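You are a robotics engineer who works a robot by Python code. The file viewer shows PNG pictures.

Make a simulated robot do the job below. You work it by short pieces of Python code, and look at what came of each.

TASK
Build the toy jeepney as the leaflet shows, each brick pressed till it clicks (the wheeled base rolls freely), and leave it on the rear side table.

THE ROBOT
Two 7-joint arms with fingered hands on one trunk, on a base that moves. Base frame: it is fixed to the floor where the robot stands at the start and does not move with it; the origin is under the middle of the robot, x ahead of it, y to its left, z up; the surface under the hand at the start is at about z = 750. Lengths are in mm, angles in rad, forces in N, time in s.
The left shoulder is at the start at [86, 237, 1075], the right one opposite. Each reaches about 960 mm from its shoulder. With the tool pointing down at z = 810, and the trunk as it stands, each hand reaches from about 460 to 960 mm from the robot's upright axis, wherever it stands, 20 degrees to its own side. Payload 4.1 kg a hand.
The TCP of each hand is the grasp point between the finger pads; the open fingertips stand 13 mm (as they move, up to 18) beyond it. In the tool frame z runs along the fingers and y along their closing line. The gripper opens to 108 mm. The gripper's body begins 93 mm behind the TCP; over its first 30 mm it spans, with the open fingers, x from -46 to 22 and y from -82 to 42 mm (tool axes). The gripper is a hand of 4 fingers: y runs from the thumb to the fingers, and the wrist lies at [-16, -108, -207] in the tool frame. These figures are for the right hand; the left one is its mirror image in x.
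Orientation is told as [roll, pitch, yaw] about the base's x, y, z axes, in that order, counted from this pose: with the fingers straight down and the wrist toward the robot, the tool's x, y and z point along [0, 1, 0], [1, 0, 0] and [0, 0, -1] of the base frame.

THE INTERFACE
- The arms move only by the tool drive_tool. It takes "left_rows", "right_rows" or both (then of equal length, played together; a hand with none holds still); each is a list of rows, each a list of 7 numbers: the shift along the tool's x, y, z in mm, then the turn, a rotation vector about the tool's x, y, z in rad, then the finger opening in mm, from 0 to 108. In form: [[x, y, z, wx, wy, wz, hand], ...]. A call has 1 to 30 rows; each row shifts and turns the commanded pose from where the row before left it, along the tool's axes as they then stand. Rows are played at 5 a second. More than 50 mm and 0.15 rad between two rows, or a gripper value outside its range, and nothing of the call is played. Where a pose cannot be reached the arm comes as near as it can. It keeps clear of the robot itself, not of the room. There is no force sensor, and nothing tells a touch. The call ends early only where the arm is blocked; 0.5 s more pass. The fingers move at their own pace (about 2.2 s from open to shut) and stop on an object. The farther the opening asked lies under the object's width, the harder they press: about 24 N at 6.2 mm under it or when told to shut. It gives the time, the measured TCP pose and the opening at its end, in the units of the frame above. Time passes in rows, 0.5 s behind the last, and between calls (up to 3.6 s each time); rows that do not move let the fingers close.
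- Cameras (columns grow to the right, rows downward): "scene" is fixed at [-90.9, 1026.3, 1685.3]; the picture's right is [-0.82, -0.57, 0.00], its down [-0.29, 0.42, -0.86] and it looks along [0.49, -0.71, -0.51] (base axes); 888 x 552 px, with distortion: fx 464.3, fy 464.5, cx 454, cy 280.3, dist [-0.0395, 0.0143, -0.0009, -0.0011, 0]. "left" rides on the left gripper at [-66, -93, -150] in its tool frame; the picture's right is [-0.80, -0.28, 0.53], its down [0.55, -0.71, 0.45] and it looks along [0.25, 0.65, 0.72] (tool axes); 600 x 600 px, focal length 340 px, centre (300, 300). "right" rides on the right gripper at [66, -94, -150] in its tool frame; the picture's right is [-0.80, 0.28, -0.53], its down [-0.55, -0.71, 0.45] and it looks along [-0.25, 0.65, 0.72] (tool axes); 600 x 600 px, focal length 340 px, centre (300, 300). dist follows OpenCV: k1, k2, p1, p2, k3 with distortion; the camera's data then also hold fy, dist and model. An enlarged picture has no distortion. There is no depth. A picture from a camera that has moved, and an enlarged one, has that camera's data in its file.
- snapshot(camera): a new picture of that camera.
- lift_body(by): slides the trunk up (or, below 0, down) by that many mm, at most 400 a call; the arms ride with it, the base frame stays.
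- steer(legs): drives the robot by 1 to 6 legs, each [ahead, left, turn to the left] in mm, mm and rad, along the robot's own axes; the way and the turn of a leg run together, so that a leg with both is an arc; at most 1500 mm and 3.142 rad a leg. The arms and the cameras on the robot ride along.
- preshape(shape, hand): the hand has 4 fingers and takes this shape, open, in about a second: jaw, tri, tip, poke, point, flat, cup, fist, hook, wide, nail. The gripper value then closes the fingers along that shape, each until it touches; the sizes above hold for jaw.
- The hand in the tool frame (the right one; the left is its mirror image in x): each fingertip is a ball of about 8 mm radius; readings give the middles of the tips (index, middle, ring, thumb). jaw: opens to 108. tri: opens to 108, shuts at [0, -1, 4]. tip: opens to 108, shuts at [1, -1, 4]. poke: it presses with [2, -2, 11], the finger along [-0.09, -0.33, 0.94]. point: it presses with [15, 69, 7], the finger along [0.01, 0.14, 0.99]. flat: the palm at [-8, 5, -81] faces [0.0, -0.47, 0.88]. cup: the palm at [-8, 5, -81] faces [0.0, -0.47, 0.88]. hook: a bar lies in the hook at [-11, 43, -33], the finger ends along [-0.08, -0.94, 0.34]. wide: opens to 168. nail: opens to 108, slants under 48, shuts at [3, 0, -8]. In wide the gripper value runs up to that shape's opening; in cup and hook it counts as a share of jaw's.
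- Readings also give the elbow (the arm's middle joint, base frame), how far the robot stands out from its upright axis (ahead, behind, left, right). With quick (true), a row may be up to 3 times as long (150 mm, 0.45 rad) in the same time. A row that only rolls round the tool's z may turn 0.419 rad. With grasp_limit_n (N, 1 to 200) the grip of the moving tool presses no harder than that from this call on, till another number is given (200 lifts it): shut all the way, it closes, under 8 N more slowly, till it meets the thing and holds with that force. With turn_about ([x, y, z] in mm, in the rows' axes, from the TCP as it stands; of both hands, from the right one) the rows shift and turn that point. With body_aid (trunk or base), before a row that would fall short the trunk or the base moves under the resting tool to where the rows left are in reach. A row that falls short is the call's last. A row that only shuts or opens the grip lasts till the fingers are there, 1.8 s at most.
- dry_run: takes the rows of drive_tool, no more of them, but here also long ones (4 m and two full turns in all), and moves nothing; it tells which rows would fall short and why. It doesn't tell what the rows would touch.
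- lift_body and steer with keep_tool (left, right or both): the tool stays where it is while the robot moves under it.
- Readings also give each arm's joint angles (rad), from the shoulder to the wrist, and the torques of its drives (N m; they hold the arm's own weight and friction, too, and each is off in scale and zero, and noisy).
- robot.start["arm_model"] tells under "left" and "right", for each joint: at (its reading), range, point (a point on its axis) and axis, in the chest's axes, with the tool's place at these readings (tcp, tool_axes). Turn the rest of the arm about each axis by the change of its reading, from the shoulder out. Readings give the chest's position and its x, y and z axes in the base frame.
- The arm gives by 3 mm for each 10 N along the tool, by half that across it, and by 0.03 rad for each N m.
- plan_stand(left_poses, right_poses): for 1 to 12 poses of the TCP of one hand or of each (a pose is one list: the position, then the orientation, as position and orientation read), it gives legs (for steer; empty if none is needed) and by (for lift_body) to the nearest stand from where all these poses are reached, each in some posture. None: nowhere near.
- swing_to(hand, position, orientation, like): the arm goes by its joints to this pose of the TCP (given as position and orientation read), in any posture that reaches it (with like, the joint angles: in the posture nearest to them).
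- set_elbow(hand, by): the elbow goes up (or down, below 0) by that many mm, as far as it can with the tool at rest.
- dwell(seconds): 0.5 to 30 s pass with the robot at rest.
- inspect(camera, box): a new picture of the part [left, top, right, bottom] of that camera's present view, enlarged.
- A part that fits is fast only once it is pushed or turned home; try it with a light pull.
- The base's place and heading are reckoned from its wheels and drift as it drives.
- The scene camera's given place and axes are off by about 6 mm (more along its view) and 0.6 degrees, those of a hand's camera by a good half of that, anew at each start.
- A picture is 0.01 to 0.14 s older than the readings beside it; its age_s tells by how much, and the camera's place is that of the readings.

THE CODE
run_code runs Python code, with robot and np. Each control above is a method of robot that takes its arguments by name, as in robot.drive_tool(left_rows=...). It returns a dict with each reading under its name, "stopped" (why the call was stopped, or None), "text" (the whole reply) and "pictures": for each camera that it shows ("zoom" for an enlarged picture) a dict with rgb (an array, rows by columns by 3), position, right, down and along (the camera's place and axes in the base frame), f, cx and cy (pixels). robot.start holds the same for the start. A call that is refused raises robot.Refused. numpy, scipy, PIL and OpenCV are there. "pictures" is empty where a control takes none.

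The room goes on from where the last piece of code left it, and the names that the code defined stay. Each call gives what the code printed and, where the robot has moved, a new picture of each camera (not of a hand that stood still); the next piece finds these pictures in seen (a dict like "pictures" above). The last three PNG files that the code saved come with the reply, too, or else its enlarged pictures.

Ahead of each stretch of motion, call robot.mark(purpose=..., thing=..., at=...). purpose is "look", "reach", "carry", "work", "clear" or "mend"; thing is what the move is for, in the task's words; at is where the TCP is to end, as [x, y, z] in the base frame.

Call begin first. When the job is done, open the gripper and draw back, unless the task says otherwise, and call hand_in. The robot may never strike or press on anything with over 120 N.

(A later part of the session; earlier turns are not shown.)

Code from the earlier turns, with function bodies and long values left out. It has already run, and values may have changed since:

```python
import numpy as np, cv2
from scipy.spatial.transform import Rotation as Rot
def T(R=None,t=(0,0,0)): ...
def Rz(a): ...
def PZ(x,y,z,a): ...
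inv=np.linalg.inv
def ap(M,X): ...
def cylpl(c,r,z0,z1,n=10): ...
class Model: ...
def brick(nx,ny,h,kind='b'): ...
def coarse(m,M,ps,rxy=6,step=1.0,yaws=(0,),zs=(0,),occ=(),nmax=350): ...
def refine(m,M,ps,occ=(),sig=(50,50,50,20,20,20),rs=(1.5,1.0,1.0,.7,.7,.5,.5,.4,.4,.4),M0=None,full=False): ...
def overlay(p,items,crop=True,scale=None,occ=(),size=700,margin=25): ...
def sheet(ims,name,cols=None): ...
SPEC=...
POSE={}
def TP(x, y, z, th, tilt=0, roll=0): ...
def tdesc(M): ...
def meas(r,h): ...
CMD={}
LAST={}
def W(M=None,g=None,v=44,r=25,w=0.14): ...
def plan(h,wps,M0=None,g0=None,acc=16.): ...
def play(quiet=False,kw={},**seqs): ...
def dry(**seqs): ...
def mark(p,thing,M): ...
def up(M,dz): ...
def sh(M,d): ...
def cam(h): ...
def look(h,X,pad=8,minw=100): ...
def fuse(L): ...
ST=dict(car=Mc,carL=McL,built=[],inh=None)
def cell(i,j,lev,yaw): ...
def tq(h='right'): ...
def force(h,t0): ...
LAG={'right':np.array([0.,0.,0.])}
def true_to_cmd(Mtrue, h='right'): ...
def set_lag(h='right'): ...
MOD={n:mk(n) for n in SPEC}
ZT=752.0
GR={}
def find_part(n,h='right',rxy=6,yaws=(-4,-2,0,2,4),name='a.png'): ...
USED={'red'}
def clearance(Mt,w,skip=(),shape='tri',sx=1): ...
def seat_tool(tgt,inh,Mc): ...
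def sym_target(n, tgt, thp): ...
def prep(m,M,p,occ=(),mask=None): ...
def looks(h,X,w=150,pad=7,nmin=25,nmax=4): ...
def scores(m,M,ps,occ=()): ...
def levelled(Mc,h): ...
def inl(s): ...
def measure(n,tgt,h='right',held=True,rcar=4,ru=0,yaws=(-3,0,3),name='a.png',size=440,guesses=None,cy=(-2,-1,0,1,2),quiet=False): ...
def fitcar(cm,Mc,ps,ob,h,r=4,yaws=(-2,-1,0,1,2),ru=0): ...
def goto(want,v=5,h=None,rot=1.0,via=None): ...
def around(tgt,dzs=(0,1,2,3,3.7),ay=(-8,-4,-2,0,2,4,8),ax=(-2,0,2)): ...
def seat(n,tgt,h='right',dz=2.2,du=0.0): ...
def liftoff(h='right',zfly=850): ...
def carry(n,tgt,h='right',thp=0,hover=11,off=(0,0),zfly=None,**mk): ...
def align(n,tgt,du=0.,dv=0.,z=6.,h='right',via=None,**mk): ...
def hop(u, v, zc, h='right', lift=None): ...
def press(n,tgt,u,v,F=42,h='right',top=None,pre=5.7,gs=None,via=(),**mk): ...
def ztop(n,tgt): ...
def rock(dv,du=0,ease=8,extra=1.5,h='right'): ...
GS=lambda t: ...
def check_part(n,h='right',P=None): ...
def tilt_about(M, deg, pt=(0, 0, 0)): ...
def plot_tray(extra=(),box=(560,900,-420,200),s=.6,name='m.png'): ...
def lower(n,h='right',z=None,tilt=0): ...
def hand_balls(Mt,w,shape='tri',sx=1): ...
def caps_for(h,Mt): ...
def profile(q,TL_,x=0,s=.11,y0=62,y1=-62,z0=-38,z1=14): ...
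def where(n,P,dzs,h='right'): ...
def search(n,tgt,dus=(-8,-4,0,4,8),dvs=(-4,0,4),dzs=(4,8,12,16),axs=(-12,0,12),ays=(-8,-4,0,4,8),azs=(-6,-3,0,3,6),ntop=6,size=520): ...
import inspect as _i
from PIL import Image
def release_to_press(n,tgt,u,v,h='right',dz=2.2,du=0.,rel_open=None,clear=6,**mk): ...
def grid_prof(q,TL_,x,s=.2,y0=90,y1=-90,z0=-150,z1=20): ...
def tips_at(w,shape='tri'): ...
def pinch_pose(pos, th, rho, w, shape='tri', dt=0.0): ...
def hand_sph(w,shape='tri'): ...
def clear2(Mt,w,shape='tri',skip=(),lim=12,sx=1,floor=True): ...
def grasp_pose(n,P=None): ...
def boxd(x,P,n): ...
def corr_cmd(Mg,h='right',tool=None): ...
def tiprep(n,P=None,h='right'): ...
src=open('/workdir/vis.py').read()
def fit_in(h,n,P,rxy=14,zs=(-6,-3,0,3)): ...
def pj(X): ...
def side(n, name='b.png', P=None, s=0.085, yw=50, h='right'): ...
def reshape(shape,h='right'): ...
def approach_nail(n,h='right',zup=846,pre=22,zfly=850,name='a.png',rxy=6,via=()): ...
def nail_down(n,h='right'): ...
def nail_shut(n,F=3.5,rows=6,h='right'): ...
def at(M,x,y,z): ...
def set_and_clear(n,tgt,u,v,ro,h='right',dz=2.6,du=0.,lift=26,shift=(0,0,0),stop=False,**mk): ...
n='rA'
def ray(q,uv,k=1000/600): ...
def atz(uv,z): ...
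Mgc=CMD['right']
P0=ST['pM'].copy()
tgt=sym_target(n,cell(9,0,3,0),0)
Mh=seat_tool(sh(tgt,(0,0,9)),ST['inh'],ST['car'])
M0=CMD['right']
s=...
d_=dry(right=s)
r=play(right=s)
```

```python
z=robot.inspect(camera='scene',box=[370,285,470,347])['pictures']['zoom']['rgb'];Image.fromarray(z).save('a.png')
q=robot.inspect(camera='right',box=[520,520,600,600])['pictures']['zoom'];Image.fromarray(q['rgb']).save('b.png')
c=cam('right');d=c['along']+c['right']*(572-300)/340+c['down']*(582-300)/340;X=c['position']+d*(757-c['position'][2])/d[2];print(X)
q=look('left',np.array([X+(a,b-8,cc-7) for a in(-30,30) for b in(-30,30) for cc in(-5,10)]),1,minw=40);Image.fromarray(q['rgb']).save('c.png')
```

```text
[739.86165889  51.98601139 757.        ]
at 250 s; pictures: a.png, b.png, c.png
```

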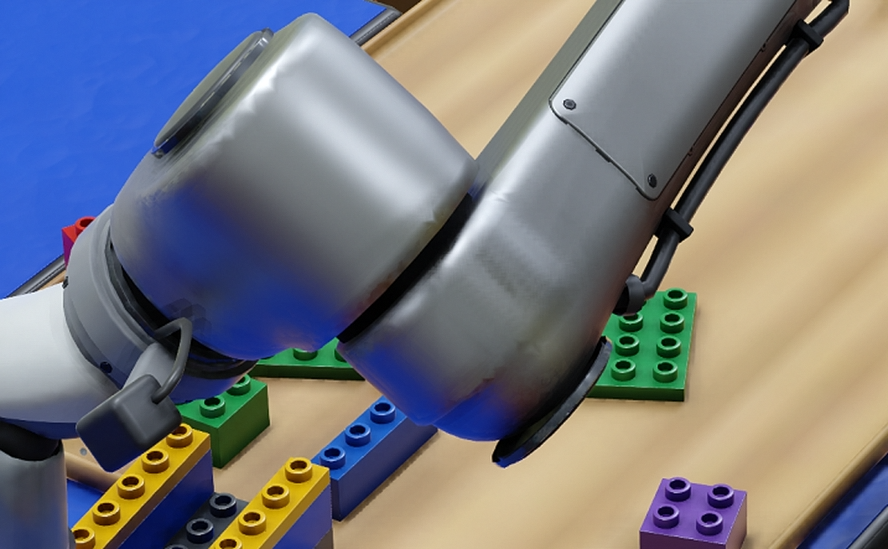

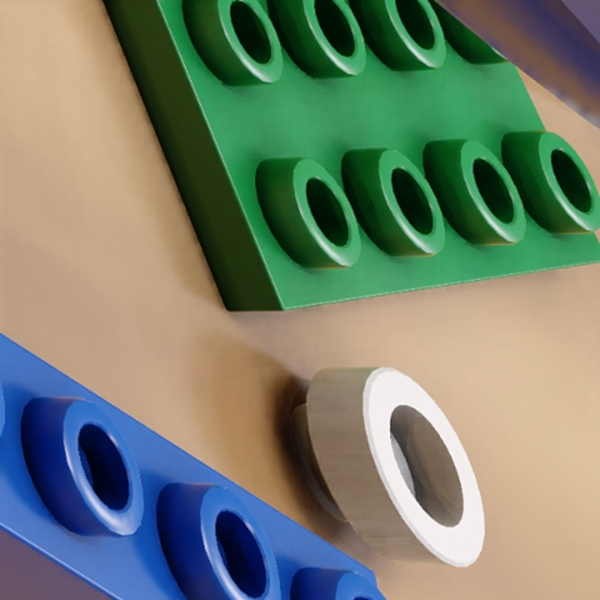

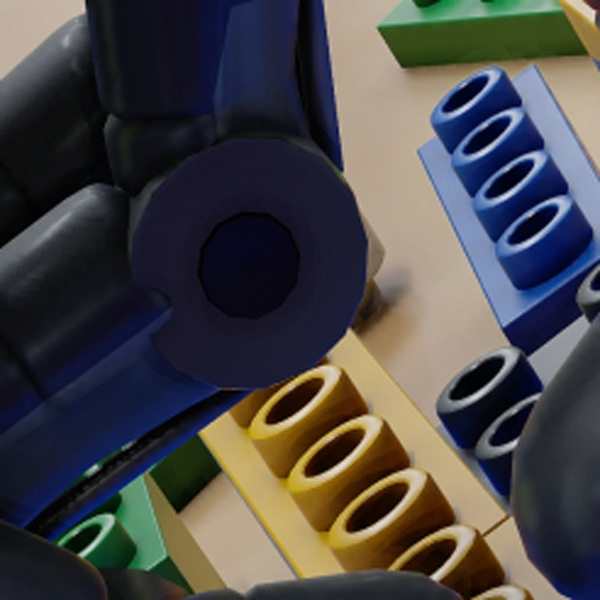

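```python
i0=src.index('def boxpl');i1=src.index('def base_model');print(src[i0:i1]);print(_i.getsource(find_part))
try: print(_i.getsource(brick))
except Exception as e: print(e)
ST['lagA']=ST['tool'] if False else cam('right')['tool'][:3,3]-CMD['right'][:3,3];print(ST['lagA'])
```

```text
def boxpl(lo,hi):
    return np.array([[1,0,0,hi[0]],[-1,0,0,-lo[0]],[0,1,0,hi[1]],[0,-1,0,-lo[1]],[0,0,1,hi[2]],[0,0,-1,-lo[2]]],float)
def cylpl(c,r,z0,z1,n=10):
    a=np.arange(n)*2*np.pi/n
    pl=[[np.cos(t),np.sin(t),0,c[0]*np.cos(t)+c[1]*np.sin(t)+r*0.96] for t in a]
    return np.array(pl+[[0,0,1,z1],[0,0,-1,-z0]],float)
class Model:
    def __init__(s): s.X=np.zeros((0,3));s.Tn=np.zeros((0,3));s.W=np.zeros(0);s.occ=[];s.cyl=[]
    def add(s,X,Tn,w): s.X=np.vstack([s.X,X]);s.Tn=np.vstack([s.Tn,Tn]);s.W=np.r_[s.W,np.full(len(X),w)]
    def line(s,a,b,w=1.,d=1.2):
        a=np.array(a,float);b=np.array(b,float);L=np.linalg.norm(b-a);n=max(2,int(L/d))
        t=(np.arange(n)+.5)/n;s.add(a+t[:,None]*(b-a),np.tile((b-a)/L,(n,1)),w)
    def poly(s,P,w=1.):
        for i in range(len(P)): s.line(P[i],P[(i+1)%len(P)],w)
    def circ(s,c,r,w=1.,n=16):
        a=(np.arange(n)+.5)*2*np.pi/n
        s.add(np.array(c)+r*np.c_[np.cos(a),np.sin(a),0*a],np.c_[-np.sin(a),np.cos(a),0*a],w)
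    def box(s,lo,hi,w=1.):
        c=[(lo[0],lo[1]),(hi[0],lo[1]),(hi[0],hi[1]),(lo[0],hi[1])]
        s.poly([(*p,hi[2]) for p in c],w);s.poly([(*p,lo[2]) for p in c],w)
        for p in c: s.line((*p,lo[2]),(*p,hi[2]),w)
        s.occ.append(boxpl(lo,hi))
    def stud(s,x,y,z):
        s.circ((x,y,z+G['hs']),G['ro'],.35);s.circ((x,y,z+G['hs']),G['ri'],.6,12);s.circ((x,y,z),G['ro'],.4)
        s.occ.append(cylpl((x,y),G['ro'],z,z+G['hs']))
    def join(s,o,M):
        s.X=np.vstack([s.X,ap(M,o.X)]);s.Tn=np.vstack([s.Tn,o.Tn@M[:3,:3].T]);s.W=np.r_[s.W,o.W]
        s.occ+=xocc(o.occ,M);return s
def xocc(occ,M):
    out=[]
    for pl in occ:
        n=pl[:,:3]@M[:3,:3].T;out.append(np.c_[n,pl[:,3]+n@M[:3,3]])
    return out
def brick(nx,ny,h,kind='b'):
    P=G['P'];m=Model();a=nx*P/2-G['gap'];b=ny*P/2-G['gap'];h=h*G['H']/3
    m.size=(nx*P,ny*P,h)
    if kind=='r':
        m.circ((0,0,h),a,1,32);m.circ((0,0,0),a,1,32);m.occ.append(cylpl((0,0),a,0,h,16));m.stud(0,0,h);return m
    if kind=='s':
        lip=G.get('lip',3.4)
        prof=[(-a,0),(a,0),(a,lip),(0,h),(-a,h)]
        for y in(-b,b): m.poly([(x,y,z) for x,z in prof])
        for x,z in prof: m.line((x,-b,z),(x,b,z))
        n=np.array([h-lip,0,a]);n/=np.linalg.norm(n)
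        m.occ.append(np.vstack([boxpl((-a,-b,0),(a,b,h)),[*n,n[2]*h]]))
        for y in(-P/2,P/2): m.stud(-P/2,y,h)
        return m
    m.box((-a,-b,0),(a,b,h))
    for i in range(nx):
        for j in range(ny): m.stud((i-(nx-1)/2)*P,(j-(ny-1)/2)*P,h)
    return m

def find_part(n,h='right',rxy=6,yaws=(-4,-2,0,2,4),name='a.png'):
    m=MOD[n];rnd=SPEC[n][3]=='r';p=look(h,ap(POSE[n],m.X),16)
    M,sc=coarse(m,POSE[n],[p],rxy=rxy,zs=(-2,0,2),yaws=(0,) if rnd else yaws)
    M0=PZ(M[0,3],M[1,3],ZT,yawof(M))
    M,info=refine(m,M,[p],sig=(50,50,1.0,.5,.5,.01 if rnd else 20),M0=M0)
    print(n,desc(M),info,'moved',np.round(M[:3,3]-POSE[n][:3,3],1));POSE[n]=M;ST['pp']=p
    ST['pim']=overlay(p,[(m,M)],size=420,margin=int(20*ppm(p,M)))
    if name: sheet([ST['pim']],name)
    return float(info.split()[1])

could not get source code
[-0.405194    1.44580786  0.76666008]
at 250 s; pictures: none, as the robot has not moved
```

```python
m=Model();m.size=(16,16,10.45);m.circ((0,0,10.45),7.8,1,32);m.circ((0,0,4.05),7.8,1,32);m.circ((0,0,10.45),4.9,1,24);m.circ((0,0,0),4.8,.4,16)
m.occ+=[cylpl((0,0),7.8,4.05,10.45,16),cylpl((0,0),4.8,0,4.05)]
MOD['rU']=m;SPEC['rU']=(1,1,1,'r');POSE['rU']=PZ(738,52,752,0)
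ims=[]
for k in('rU','gB','sblue'):
    find_part(k,name=None,rxy=5);ims.append(ST['pim'])
sheet(ims,'a.png')
print(ap(POSE['gB'],[[32,32,0],[32,-32,0],[-32,32,0],[-32,-32,0]]).round(1));print(ap(POSE['sblue'],[[32,8,0],[32,-8,0],[-32,8,0],[-32,-8,0]]).round(1))
c=POSE['rU'][:3,3]
for th in(-100,-90,-80,-70,-60,90,100,110,120,130):
    print(th,clear2(TP(c[0],c[1],ZT+14,th),24,skip=('rU',),floor=False,lim=8))
```

```text
rU xyz 738.82 53.50 751.46 rpy 0.30 0.04 0.00 inl 0.79 n 78 med 0.14 moved [ 0.8  1.5 -0.5]
gB xyz 790.93 54.48 750.97 rpy -0.22 0.00 -58.78 inl 0.75 n 264 med 0.10 moved [ 1.5 -1.7 -1.1]
sblue xyz 709.53 106.26 750.99 rpy 0.44 0.15 94.29 inl 0.68 n 208 med 0.08 moved [-0.6 -4.2 -1. ]
[[834.9  43.7 750.8]
 [780.1  10.5 751.1]
 [801.7  98.4 750.8]
 [747.   65.3 751.1]]
[[699.2 137.6 751. ]
 [715.1 138.8 750.8]
 [704.   73.8 751.1]
 [719.9  75.  751. ]]
-100 {'gB': (2.9, 'thumb')}
-90 {'gB': (5.1, 'thumb')}
-80 {'gB': (5.0, 'index'), 'sblue': (4.9, 'thumb')}
-70 {'gB': (1.5, 'index'), 'sblue': (0.8, 'thumb')}
-60 {'gB': (-1.4, 'index'), 'sblue': (-2.9, 'thumb')}
90 {'gB': (0.3, 'middle'), 'sblue': (1.9, 'index')}
100 {'gB': (2.9, 'middle'), 'sblue': (-2.6, 'index')}
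110 {'gB': (5.2, 'middle'), 'sblue': (-6.8, 'index')}
120 {'gB': (5.0, 'thumb'), 'sblue': (-5.6, 'index')}
130 {'gB': (1.8, 'thumb'), 'sblue': (-2.5, 'index')}
at 250 s; pictures: a.png
```

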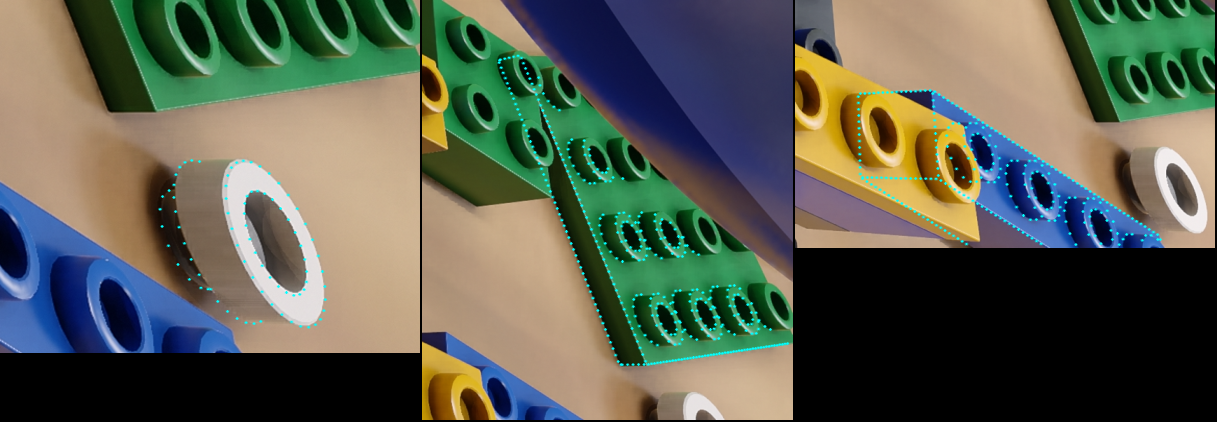

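```python
USED.discard('rA');POSE['rA']=PZ(0,0,0,0);n='rU'
GR[n]=dict(name='white round plate',th=-88,z=12.6,w=9.5,open=22,sq=4,shape='tri',off=(0,-0.5))
Mg=grasp_pose(n);M0=CMD['right'];mark('mend','white round plate',Mg)
s1=plan('right',[W(up(M0,30),v=14)]);Mpre=up(Mg,24)
s2=plan('right',[W(at(Mpre,735,80,850),22,r=30),W(Mpre,22,v=20)],M0=s1[-1][0],g0=22)
d_=dry(right=s1+s2);print(len(s2),d_.split('\n')[0]);assert d_.startswith('every')
for k,(M,g) in enumerate(s2):
    c=clear2(M,108 if k==0 else max(22,108-10*k),lim=6,floor=False,skip=('rU',))
    if c: print(k,c)
play(right=s1,quiet=True,kw=dict(grasp_limit_n=200));reshape('tri');play(right=s2);print(LAST['right_fingertips'],LAST['right_joint angles'])
ims=[]
for k in('rU','gB','sblue','gA'):
    try: find_part(k,name=None,rxy=5);ims.append(ST['pim'])
    except Exception as e: print(k,e)
sheet(ims,'a.png');print(clear2(grasp_pose(n),22,skip=('rU',),floor=False,lim=8))
```

```text
17 every row is in reach
t255.6 right 17 rows: xyz 740.50 54.60 789.60 rpy -0.06 -0.40 -87.49 | lag [1.7 0.6 1.5] [-0.4   0.04  0.51] grip 23.3
[[8.6, 18.4, 3.5], [-9.4, 19.3, 3.0], [-27.3, -8.5, -60.2], [-0.6, -19.9, 2.8]] [1.724, 0.391, -1.808, 1.506, 1.648, -1.698, 2.916]
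rU xyz 736.89 55.56 751.70 rpy 0.03 -0.05 0.00 inl 0.83 n 48 med 0.11 moved [-1.9  2.1  0.2]
gB xyz 788.79 57.20 751.82 rpy 0.24 0.26 -58.55 inl 0.96 n 595 med 0.07 moved [-2.1  2.7  0.9]
sblue xyz 707.07 108.75 751.23 rpy 0.19 0.43 94.80 inl 0.89 n 296 med 0.07 moved [-2.5  2.5  0.2]
gA xyz 675.39 -6.08 752.00 rpy 0.00 0.00 -63.10 inl 0.00 n 0 med -1.00 moved [-5.  -5.  -0.4]
{'gB': (3.9, 'thumb')}
at 256 s; pictures: scene, right, a.png
```

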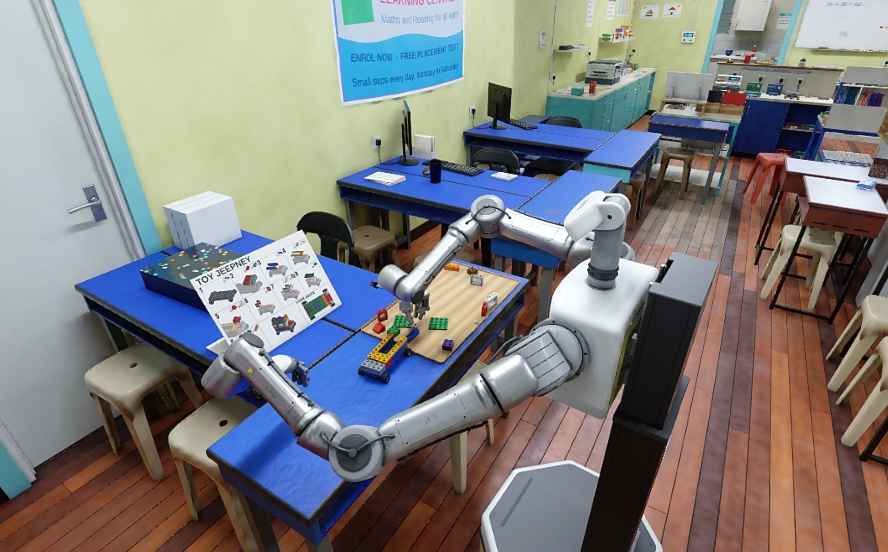

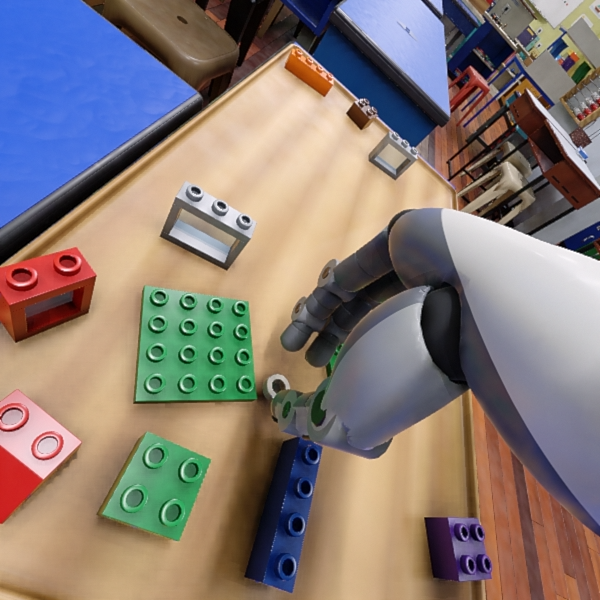

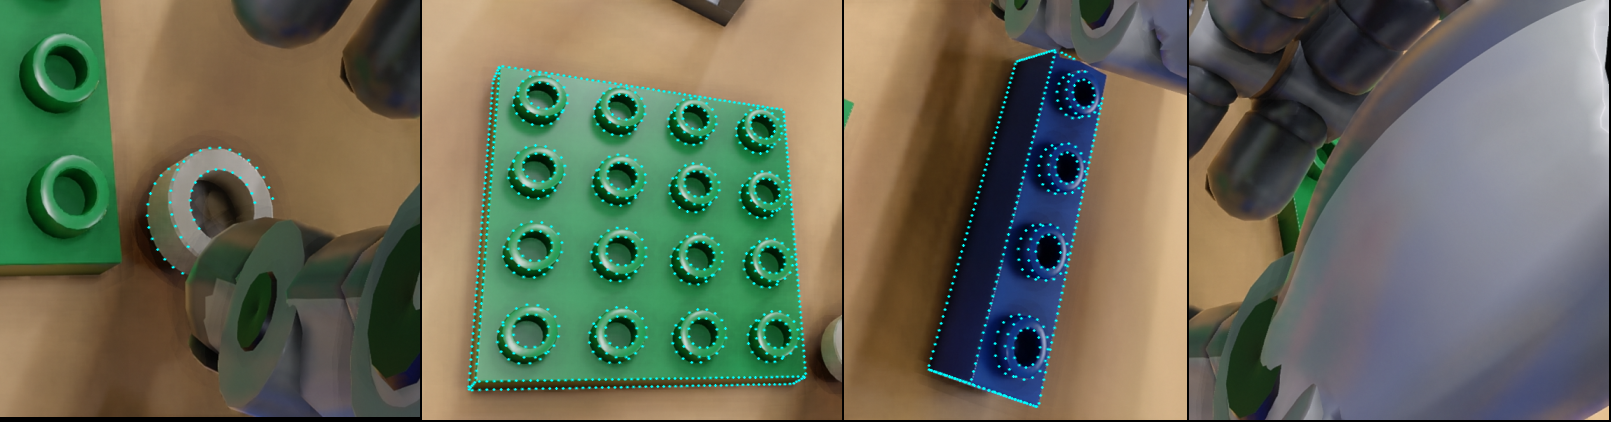

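```python
POSE['gA']=PZ(681,-2,752,-59)
GR[n].update(off=(0.2,-0.5),z=13.0)
Mg=grasp_pose(n);Mgc=corr_cmd(Mg);mark('mend','white round plate',Mgc);ST['t0']=tq('right')
play(right=plan('right',[W(up(Mgc,7),22,v=10,r=2),W(Mgc,22,v=3.5)]));print('force',force('right',ST['t0']))
M=check_part(n);tiprep(n,M)
X=inv(ST['pp']['tool'])@M
if abs(X[0,3])<2.5 and abs(X[1,3])<3.5 and X[2,3]<16:
    play(right=[(Mgc,6.)]*3,kw=dict(grasp_limit_n=4));print('force',force('right',ST['t0']))
    M=check_part(n,P=M);tiprep(n,M)
```

```text
t256.7 right 4 rows: xyz 737.80 56.70 766.00 rpy 0.00 0.17 -88.01 | lag [0.4 0.4 1.7] [-0.08  0.04  0.41] grip 23.3
force [0.3 1.7 5. ]
in tool xyz -0.85 1.55 15.61 rpy -178.65 1.30 1.95 inl 0.94 n 71 med 0.04 | z 752.1 tips [[8.6, 18.4, 3.5], [-9.4, 18.0, 4.0], [-27.3, -8.5, -60.2], [-0.6, -19.9, 2.8]]
   tips in part frame [[11.0, -15.8, 10.4], [-7.0, -16.0, 9.9], [0.4, 22.2, 11.2]] tool [[8.6, 18.4, 3.5], [-9.4, 18.0, 4.0], [-0.6, -19.9, 2.8]]
t257.8 right 3 rows: xyz 738.10 56.40 766.20 rpy 0.11 0.29 -88.12 | lag [0.7 0.1 1.9] [ 0.04 -0.07  0.29] grip 10.5
force [-2.8  1.5  6. ]
in tool xyz -0.24 1.27 16.09 rpy -179.95 1.92 1.90 inl 0.93 n 28 med 0.03 | z 751.7 tips [[9.8, 11.9, 3.4], [-8.1, 11.6, 4.0], [-27.3, -7.9, -61.0], [-0.4, -12.8, 2.8]]
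   tips in part frame [[11.4, -9.7, 11.1], [-6.5, -9.9, 10.5], [0.4, 14.7, 11.8]] tool [[9.8, 11.9, 3.4], [-8.1, 11.6, 4.0], [-0.4, -12.8, 2.8]]
at 258 s; pictures: scene, right, a.png
```

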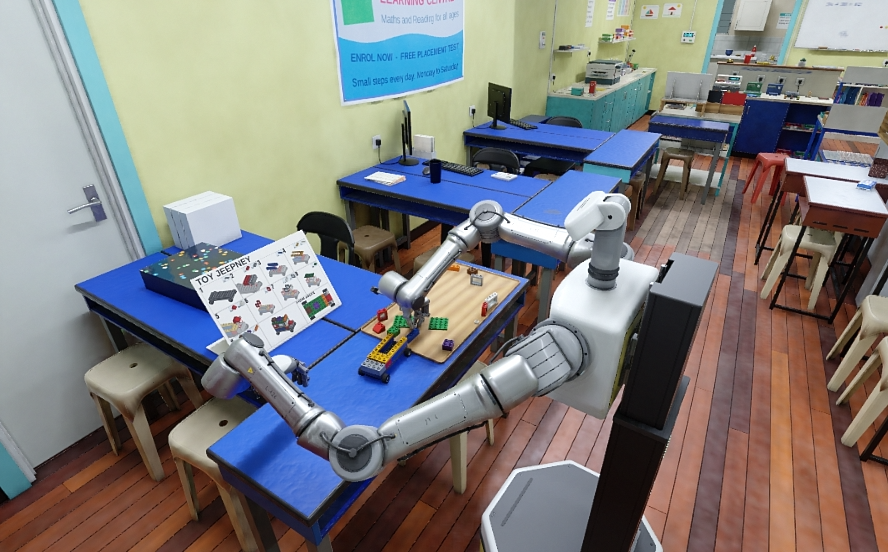

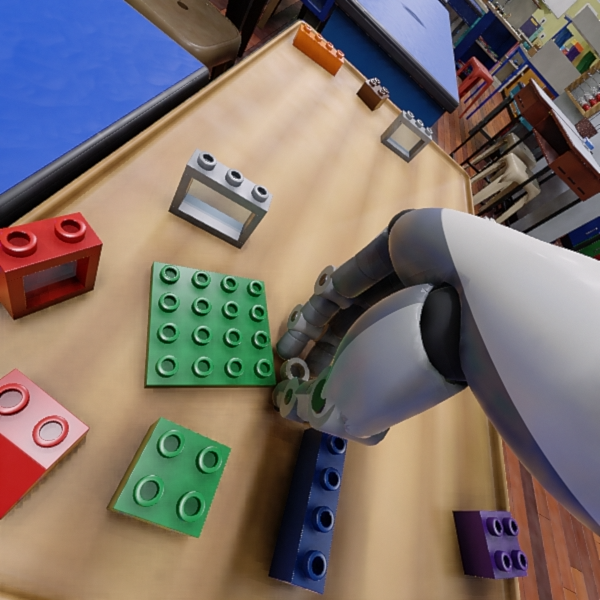

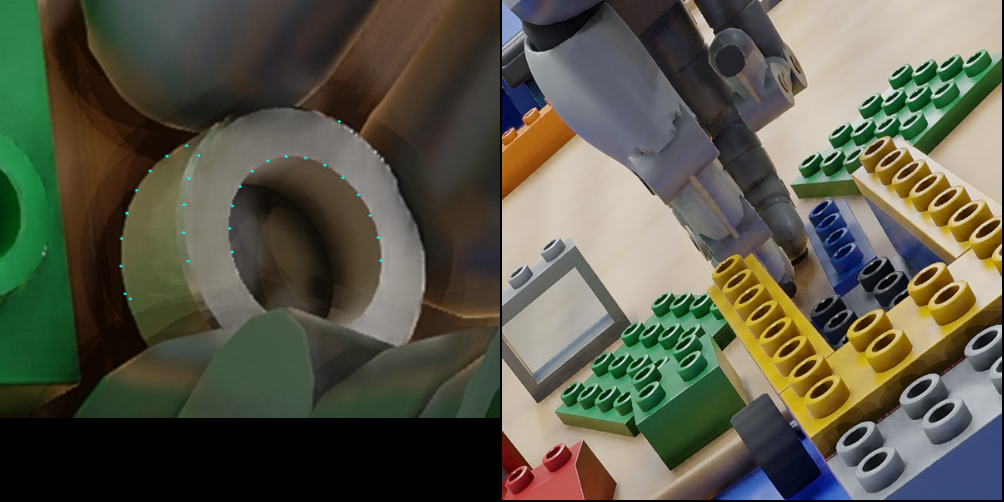

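```python
ST['inh']=inv(ST['pp']['tool'])@ST['pM']
M0=CMD['right'];z0=M0[2,3];M1=at(M0,648,70,z0+1.2);mark('mend','white round plate',M1)
s=[(at(M0,*p),6.) for p in[(737.4,55.5,z0+7),(728,52,z0+16),(700,51,z0+17),(668,57,z0+16),(651,68,z0+9),(648,70,z0+3),(648,70,z0+1.2)]]
r=play(right=s);print(r['right_fingertips'])
P0=meas(LAST,'right')@ST['inh'];M=where(n,P0,(0,));tiprep(n,M)
```

```text
t259.9 right 7 rows: xyz 648.80 70.50 767.40 rpy 0.00 0.29 -88.12 | lag [0.8 0.5 1.9] [0.04 0.05 0.29] grip 8.5
[[9.6, 10.8, 3.7], [-8.9, 10.2, 5.1], [-27.5, -7.1, -67.4], [-0.4, -12.8, 2.8]]
rU xyz 647.36 68.68 750.16 rpy -2.99 -1.34 0.06 inl 0.92 n 24 med 0.02 | in tool xyz -0.43 1.57 16.43 rpy 176.71 1.15 1.89
   tips in part frame [[11.4, -8.7, 13.5], [-7.1, -8.6, 12.1], [0.6, 14.6, 14.5]] tool [[9.6, 10.8, 3.7], [-8.9, 10.2, 5.1], [-0.4, -12.8, 2.8]]
at 260 s; pictures: scene, right, a.png
```

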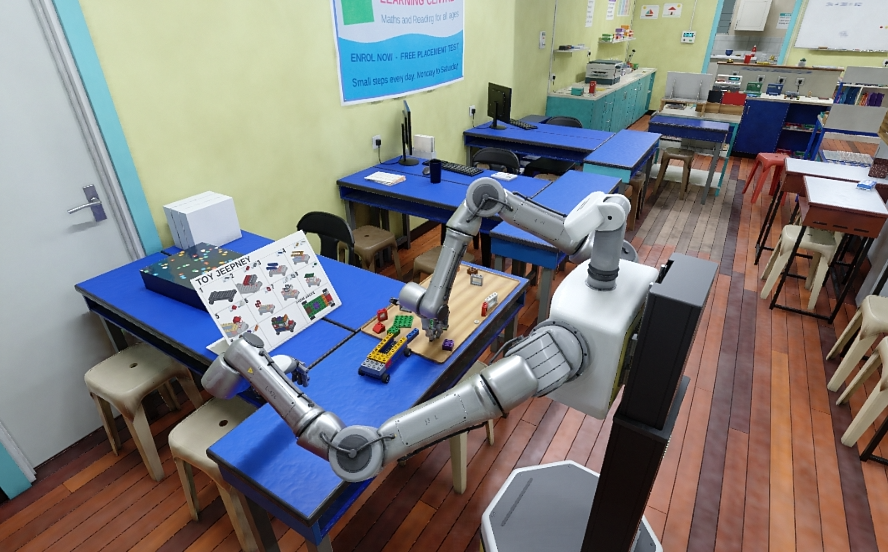

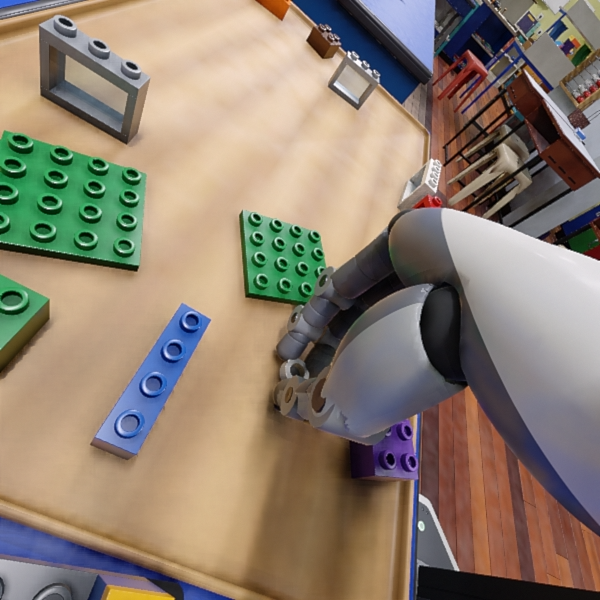

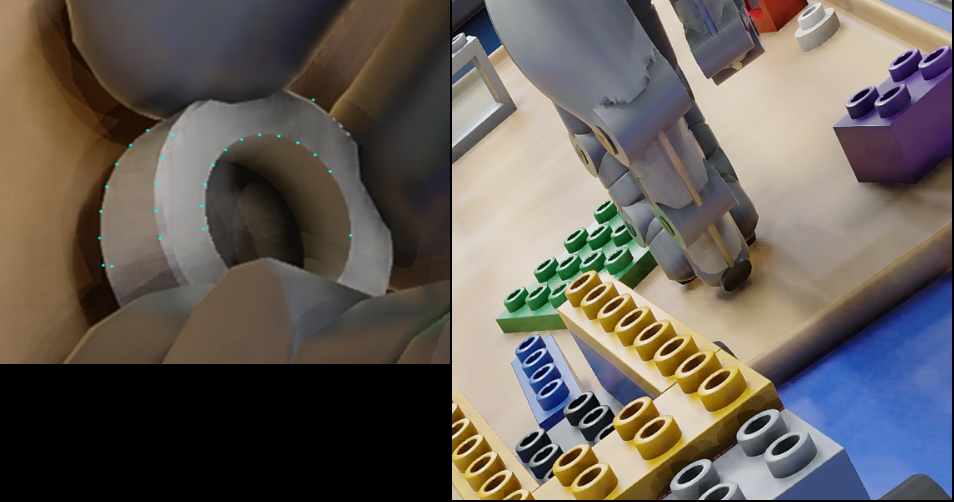

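```python
def fing(c,s,h,th=-88,w=36,tilt=4):
    # commanded pose with the middle between index and middle fingertip s mm past the point c along the push, h over the floor
    d=-Rz(th)@np.array([1.,0,0]);M=TP(0,0,0,th,tilt);M[:3,3]=np.array([c[0],c[1],ZT+h])+d*s-M[:3,:3]@np.array([0.2,w/2+8.1,3.9]);return true_to_cmd(M)
print(np.round(TP(0,0,0,-88,4)[:3,1],2))
LAG['right']=np.array([0.7,0.2,0.8]);c=np.array([648.0,69.2])
M0=CMD['right'];mark('mend','white round plate',fing(c,-3,15))
s=[(up(M0,-.5),14),(up(M0,-.7),22),(fing(c,-17,10,w=29,tilt=2),29),(fing(c,-16,9.4),36),(fing(c,-15,9.2),36)]
r=play(right=s,kw=dict(grasp_limit_n=200));ST['t0']=tq('right')
POSE['rU']=PZ(648,69.2,752,0);find_part('rU',name='a.png',rxy=3);tiprep('rU');print(force('right',ST['t0']))
```

```text
[ 0.03 -1.   -0.07]
t262.3 right 5 rows: xyz 646.00 78.30 769.50 rpy 0.34 3.78 -87.55 | lag [-0.7 -1.5  3.4] [-0.2  -0.35  0.43] grip 38.4
rU xyz 647.94 68.63 751.62 rpy -0.00 -0.02 0.00 inl 0.96 n 75 med 0.10 moved [-0.1 -0.6 -0.4]
   tips in part frame [[9.0, -20.7, 12.0], [-10.4, -16.5, 11.9], [-5.3, 36.7, 16.8]] tool [[9.6, 31.1, 3.9], [-9.6, 26.1, 4.2], [-2.2, -27.0, 2.9]]
[0. 0. 0.]
at 262 s; pictures: scene, right, a.png
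```

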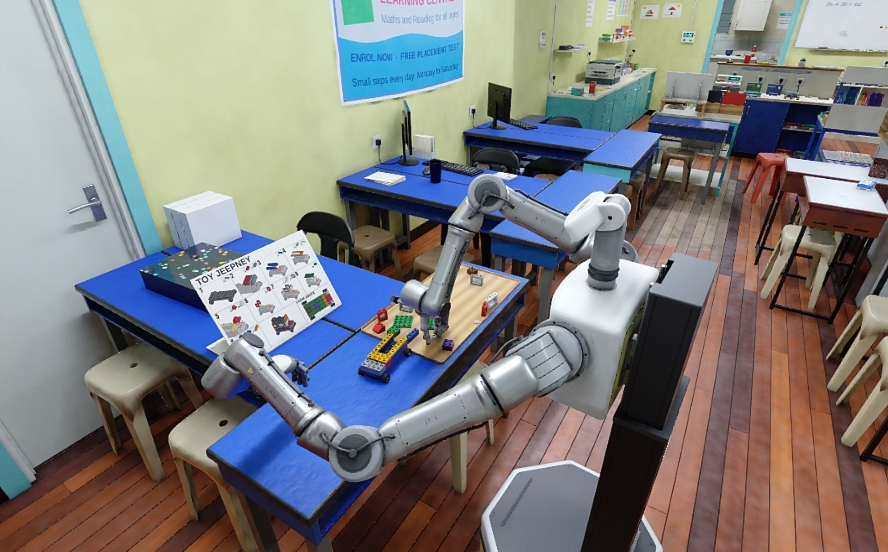

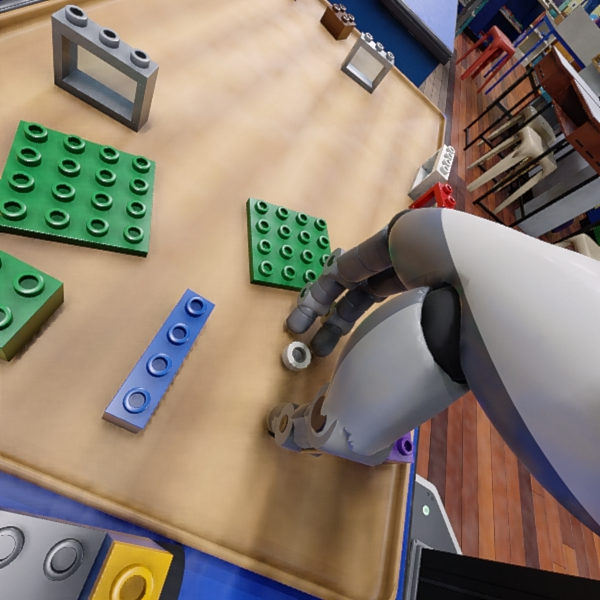

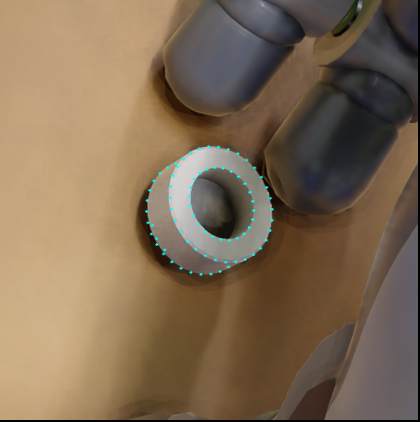

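```python
LAG['right']=np.array([-0.6,-1.3,0.4]);c=POSE['rU'][:2,3].copy()
pts=[(-17,11.2),(-14.5,11.4),(-12.4,11.8),(-10.4,13.8),(-8.2,15.4),(-5.5,16.5),(-2.5,16.8),(-0.5,16.5)]
mark('mend','white round plate',fing(c,*pts[-1]))
r=play(right=[(fing(c,*p),36) for p in pts]);tiprep('rU')
def peek(c,name='a.png',w=28):
    X=np.array([[c[0]+a,c[1]+b,ZT+z] for a in(-w,w) for b in(-w,w) for z in(0,16)])
    q=look('right',X,1,minw=40);q2=look('left',X+(0,-6,-5),1,minw=40)
    sheet([cv2.resize((255*(p['rgb']/255.)**.7).astype(np.uint8),(620,620)) for p in(q,q2)],name)
peek(c+(0,8))
```

```text
t264.2 right 8 rows: xyz 647.70 95.20 774.00 rpy 0.17 3.84 -87.66 | lag [0.2 0.  0.2] [-0.15 -0.18  0.33] grip 34.5
   tips in part frame [[11.6, 1.5, 16.0], [-8.8, 0.4, 16.4], [-4.2, 52.0, 21.1]] tool [[10.8, 25.9, 4.7], [-9.6, 26.1, 4.2], [-2.9, -25.4, 3.0]]
at 264 s; pictures: scene, right, a.png
```

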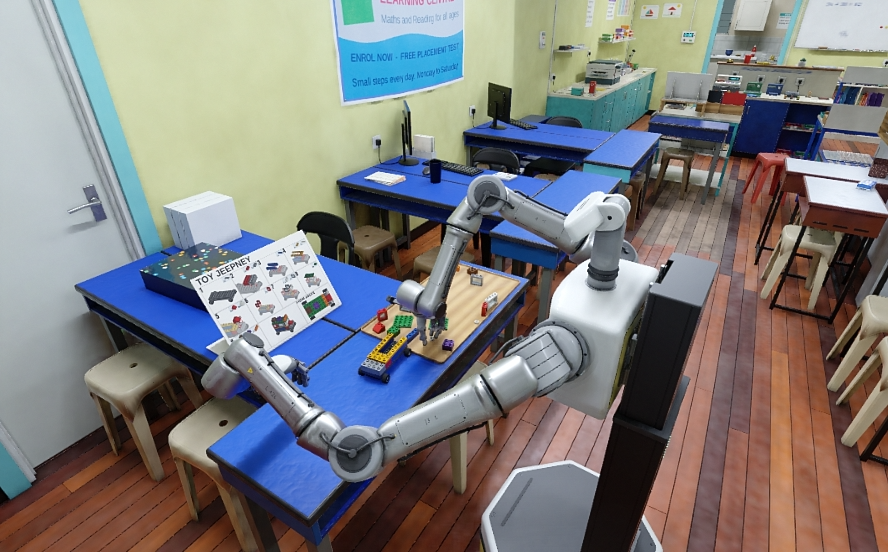

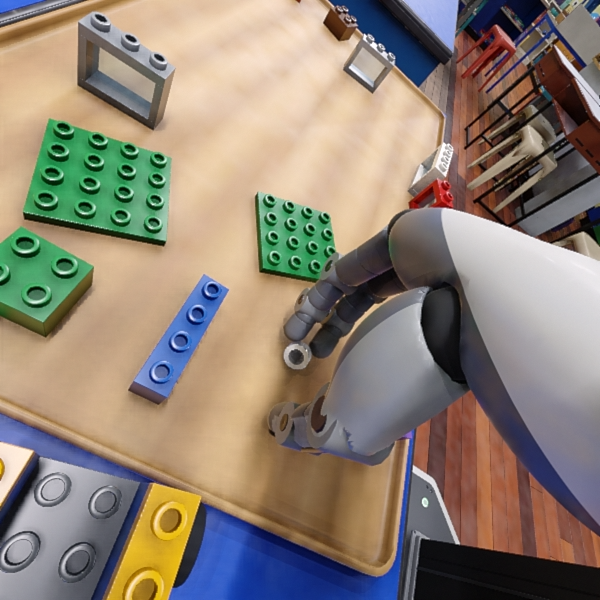

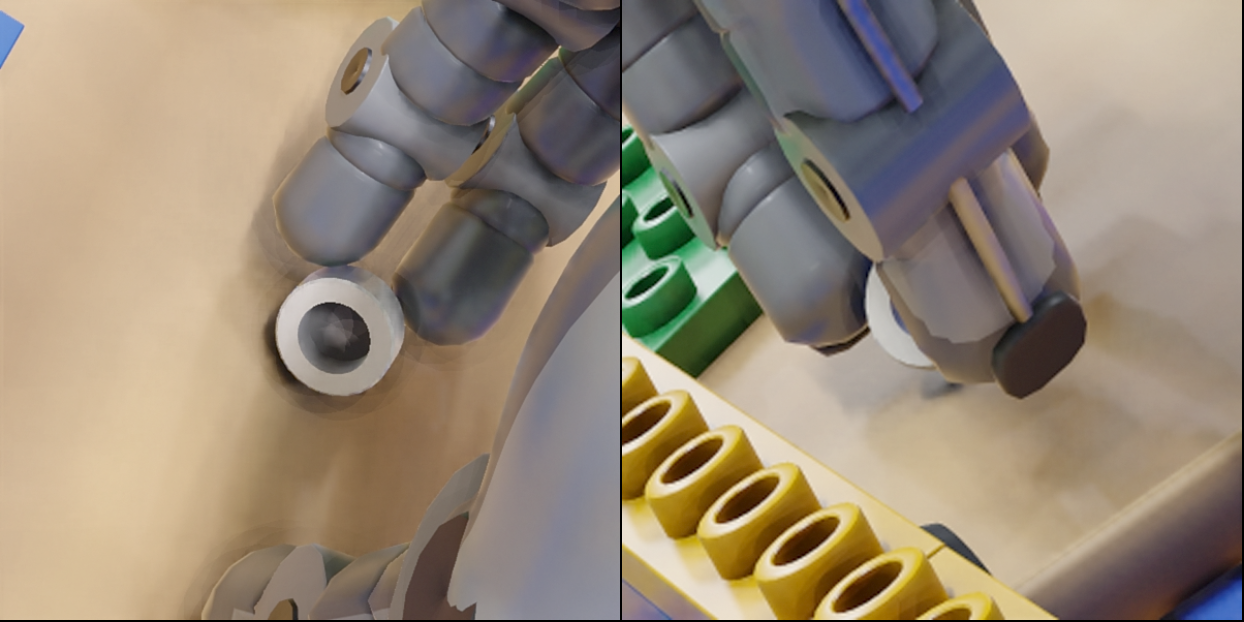

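```python
def fit_round(c,phis=range(30,101,10),azs=(-20,-10,0,10,20),rxy=8,name='a.png'):
    m=MOD['rU'];X=np.array([[c[0]+a,c[1]+b,ZT+z] for a in(-20,20) for b in(-20,20) for z in(0,16)]);p=look('right',X,1,minw=40);res=[]
    for ph in phis:
        for az in azs:
            M=T(Rz(92+az)@Rot.from_euler('y',ph,degrees=True).as_matrix(),(0,0,0));M[:3,3]=-ap(M,(0,0,6.4));lo=ap(M,m.X)[:,2].min();M[:3,3]+=(c[0],c[1],ZT-lo)
            M,sc=coarse(m,M,[p],rxy=rxy,step=1.);res.append((sc,M))
    res.sort(key=lambda b:-b[0]);out=[]
    for sc,M in res[:5]:
        M,info=refine(m,M,[p],sig=(20,20,1,20,20,20));out.append((scores(m,M,[p]),M,info))
    sc,M,info=max(out,key=lambda b:b[0]);a=M[:3,2]
    print('tilt %.1f toward %.1f'%(np.degrees(np.arccos(a[2])),np.degrees(np.arctan2(a[1],a[0]))),'CoM',np.round(ap(M,(0,0,6.4)),1),'low',round(ap(M,m.X)[:,2].min(),1),info)
    print('tips',np.round(ap(p['tool'],LAST['right_fingertips'])[[0,1,3]],1).tolist())
    sheet([overlay(p,[(m,M)],size=500,margin=90)],name);return M
M=fit_round(c+(0,10))
```

```text
tilt 58.9 toward 68.0 CoM [646.   78.8 759.9] low 752.0 inl 0.96 n 67 med 0.07
tips [[657.8, 68.5, 767.8], [637.5, 67.4, 768.2], [641.9, 118.9, 773.0]]
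at 264 s; pictures: a.png
```

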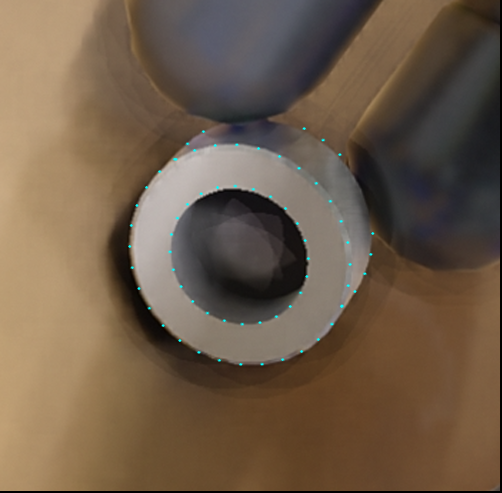

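```python
LAG['right']=np.array([0.0,-0.3,0.5]);c=np.array([645.3,80.6])
pts=[(-15.5,14.5),(-17,10.6),(-16,10.4),(-14,11.3),(-11.8,12.8),(-9.6,14),(-8,14.4)]
mark('mend','white round plate',fing(c,*pts[-1]))
r=play(right=[(fing(c,*p),36) for p in pts])
M=fit_round(c+(0,3),phis=range(50,181,10));peek(c+(0,4),'b.png')
```

```text
t266.3 right 7 rows: xyz 645.10 98.80 772.60 rpy 0.17 3.84 -87.66 | lag [0.6 0.2 1. ] [-0.15 -0.18  0.33] grip 34.5
tilt 75.5 toward 88.9 CoM [643.8  83.5 760.3] low 752.2 inl 0.97 n 69 med 0.04
tips [[655.3, 72.9, 766.5], [634.9, 71.8, 767.0], [639.5, 123.3, 771.7]]
at 266 s; pictures: scene, right, a.png, b.png
```

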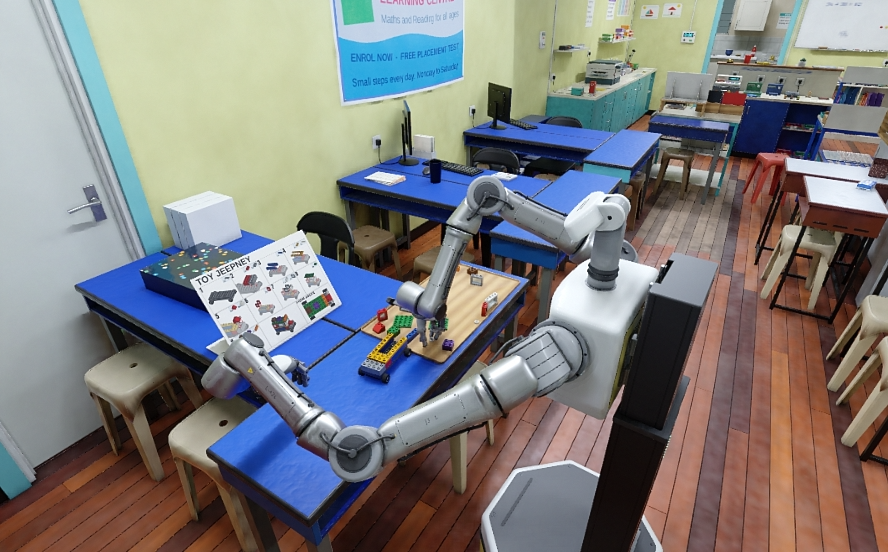

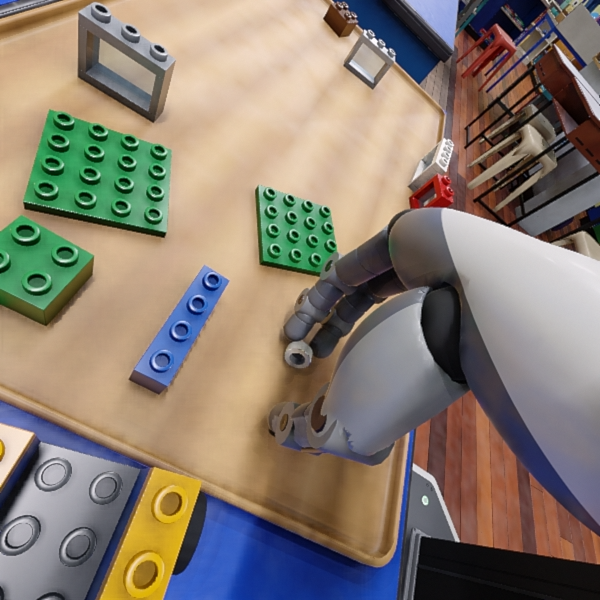

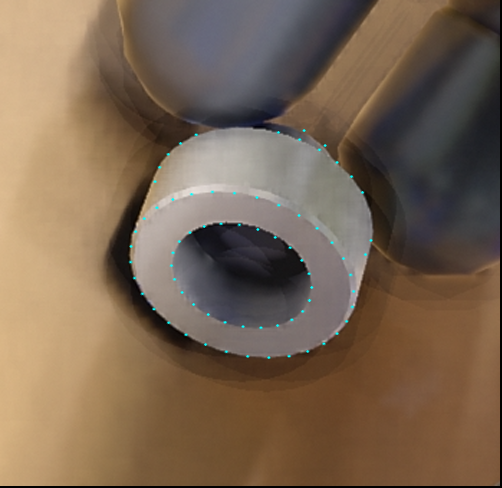

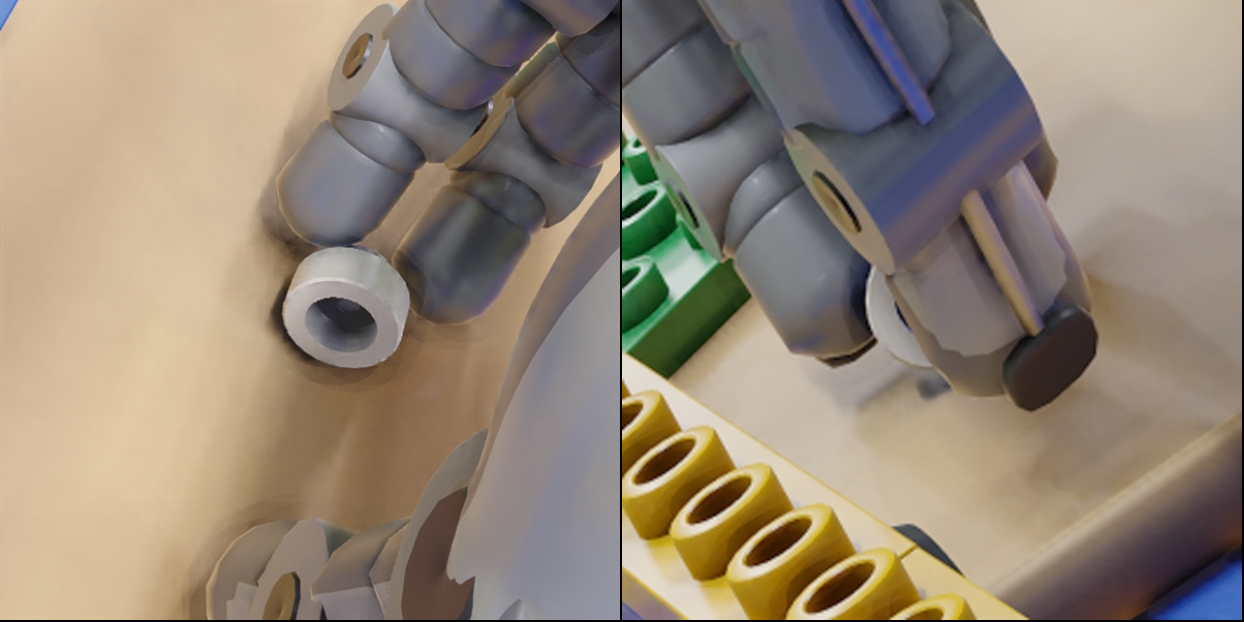

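```python
LAG['right']=np.array([0.5,0.0,0.8]);c=np.array([644.3,83.3])
pts=[(-9,15.1),(-7,15.8),(-5,17.2),(-2.5,18.6),(0.5,19.4),(4,19.4),(7,19.0)]
mark('mend','white round plate',fing(c,*pts[-1]))
r=play(right=[(fing(c,*p),36) for p in pts])
M=fit_round(c+(0,12),phis=range(50,181,10),rxy=10);peek(c+(0,12),'b.png')
```

```text
t268.1 right 7 rows: xyz 642.20 115.00 777.90 rpy 0.29 3.78 -87.72 | lag [-0.3 -1.   2. ] [-0.21 -0.29  0.26] grip 34.9
tilt 138.6 toward 85.8 CoM [644.3  96.5 760.2] low 752.0 inl 0.90 n 35 med 0.04
tips [[653.4, 91.2, 771.4], [634.0, 90.4, 770.5], [638.4, 142.0, 775.3]]
at 268 s; pictures: scene, right, a.png, b.png
```

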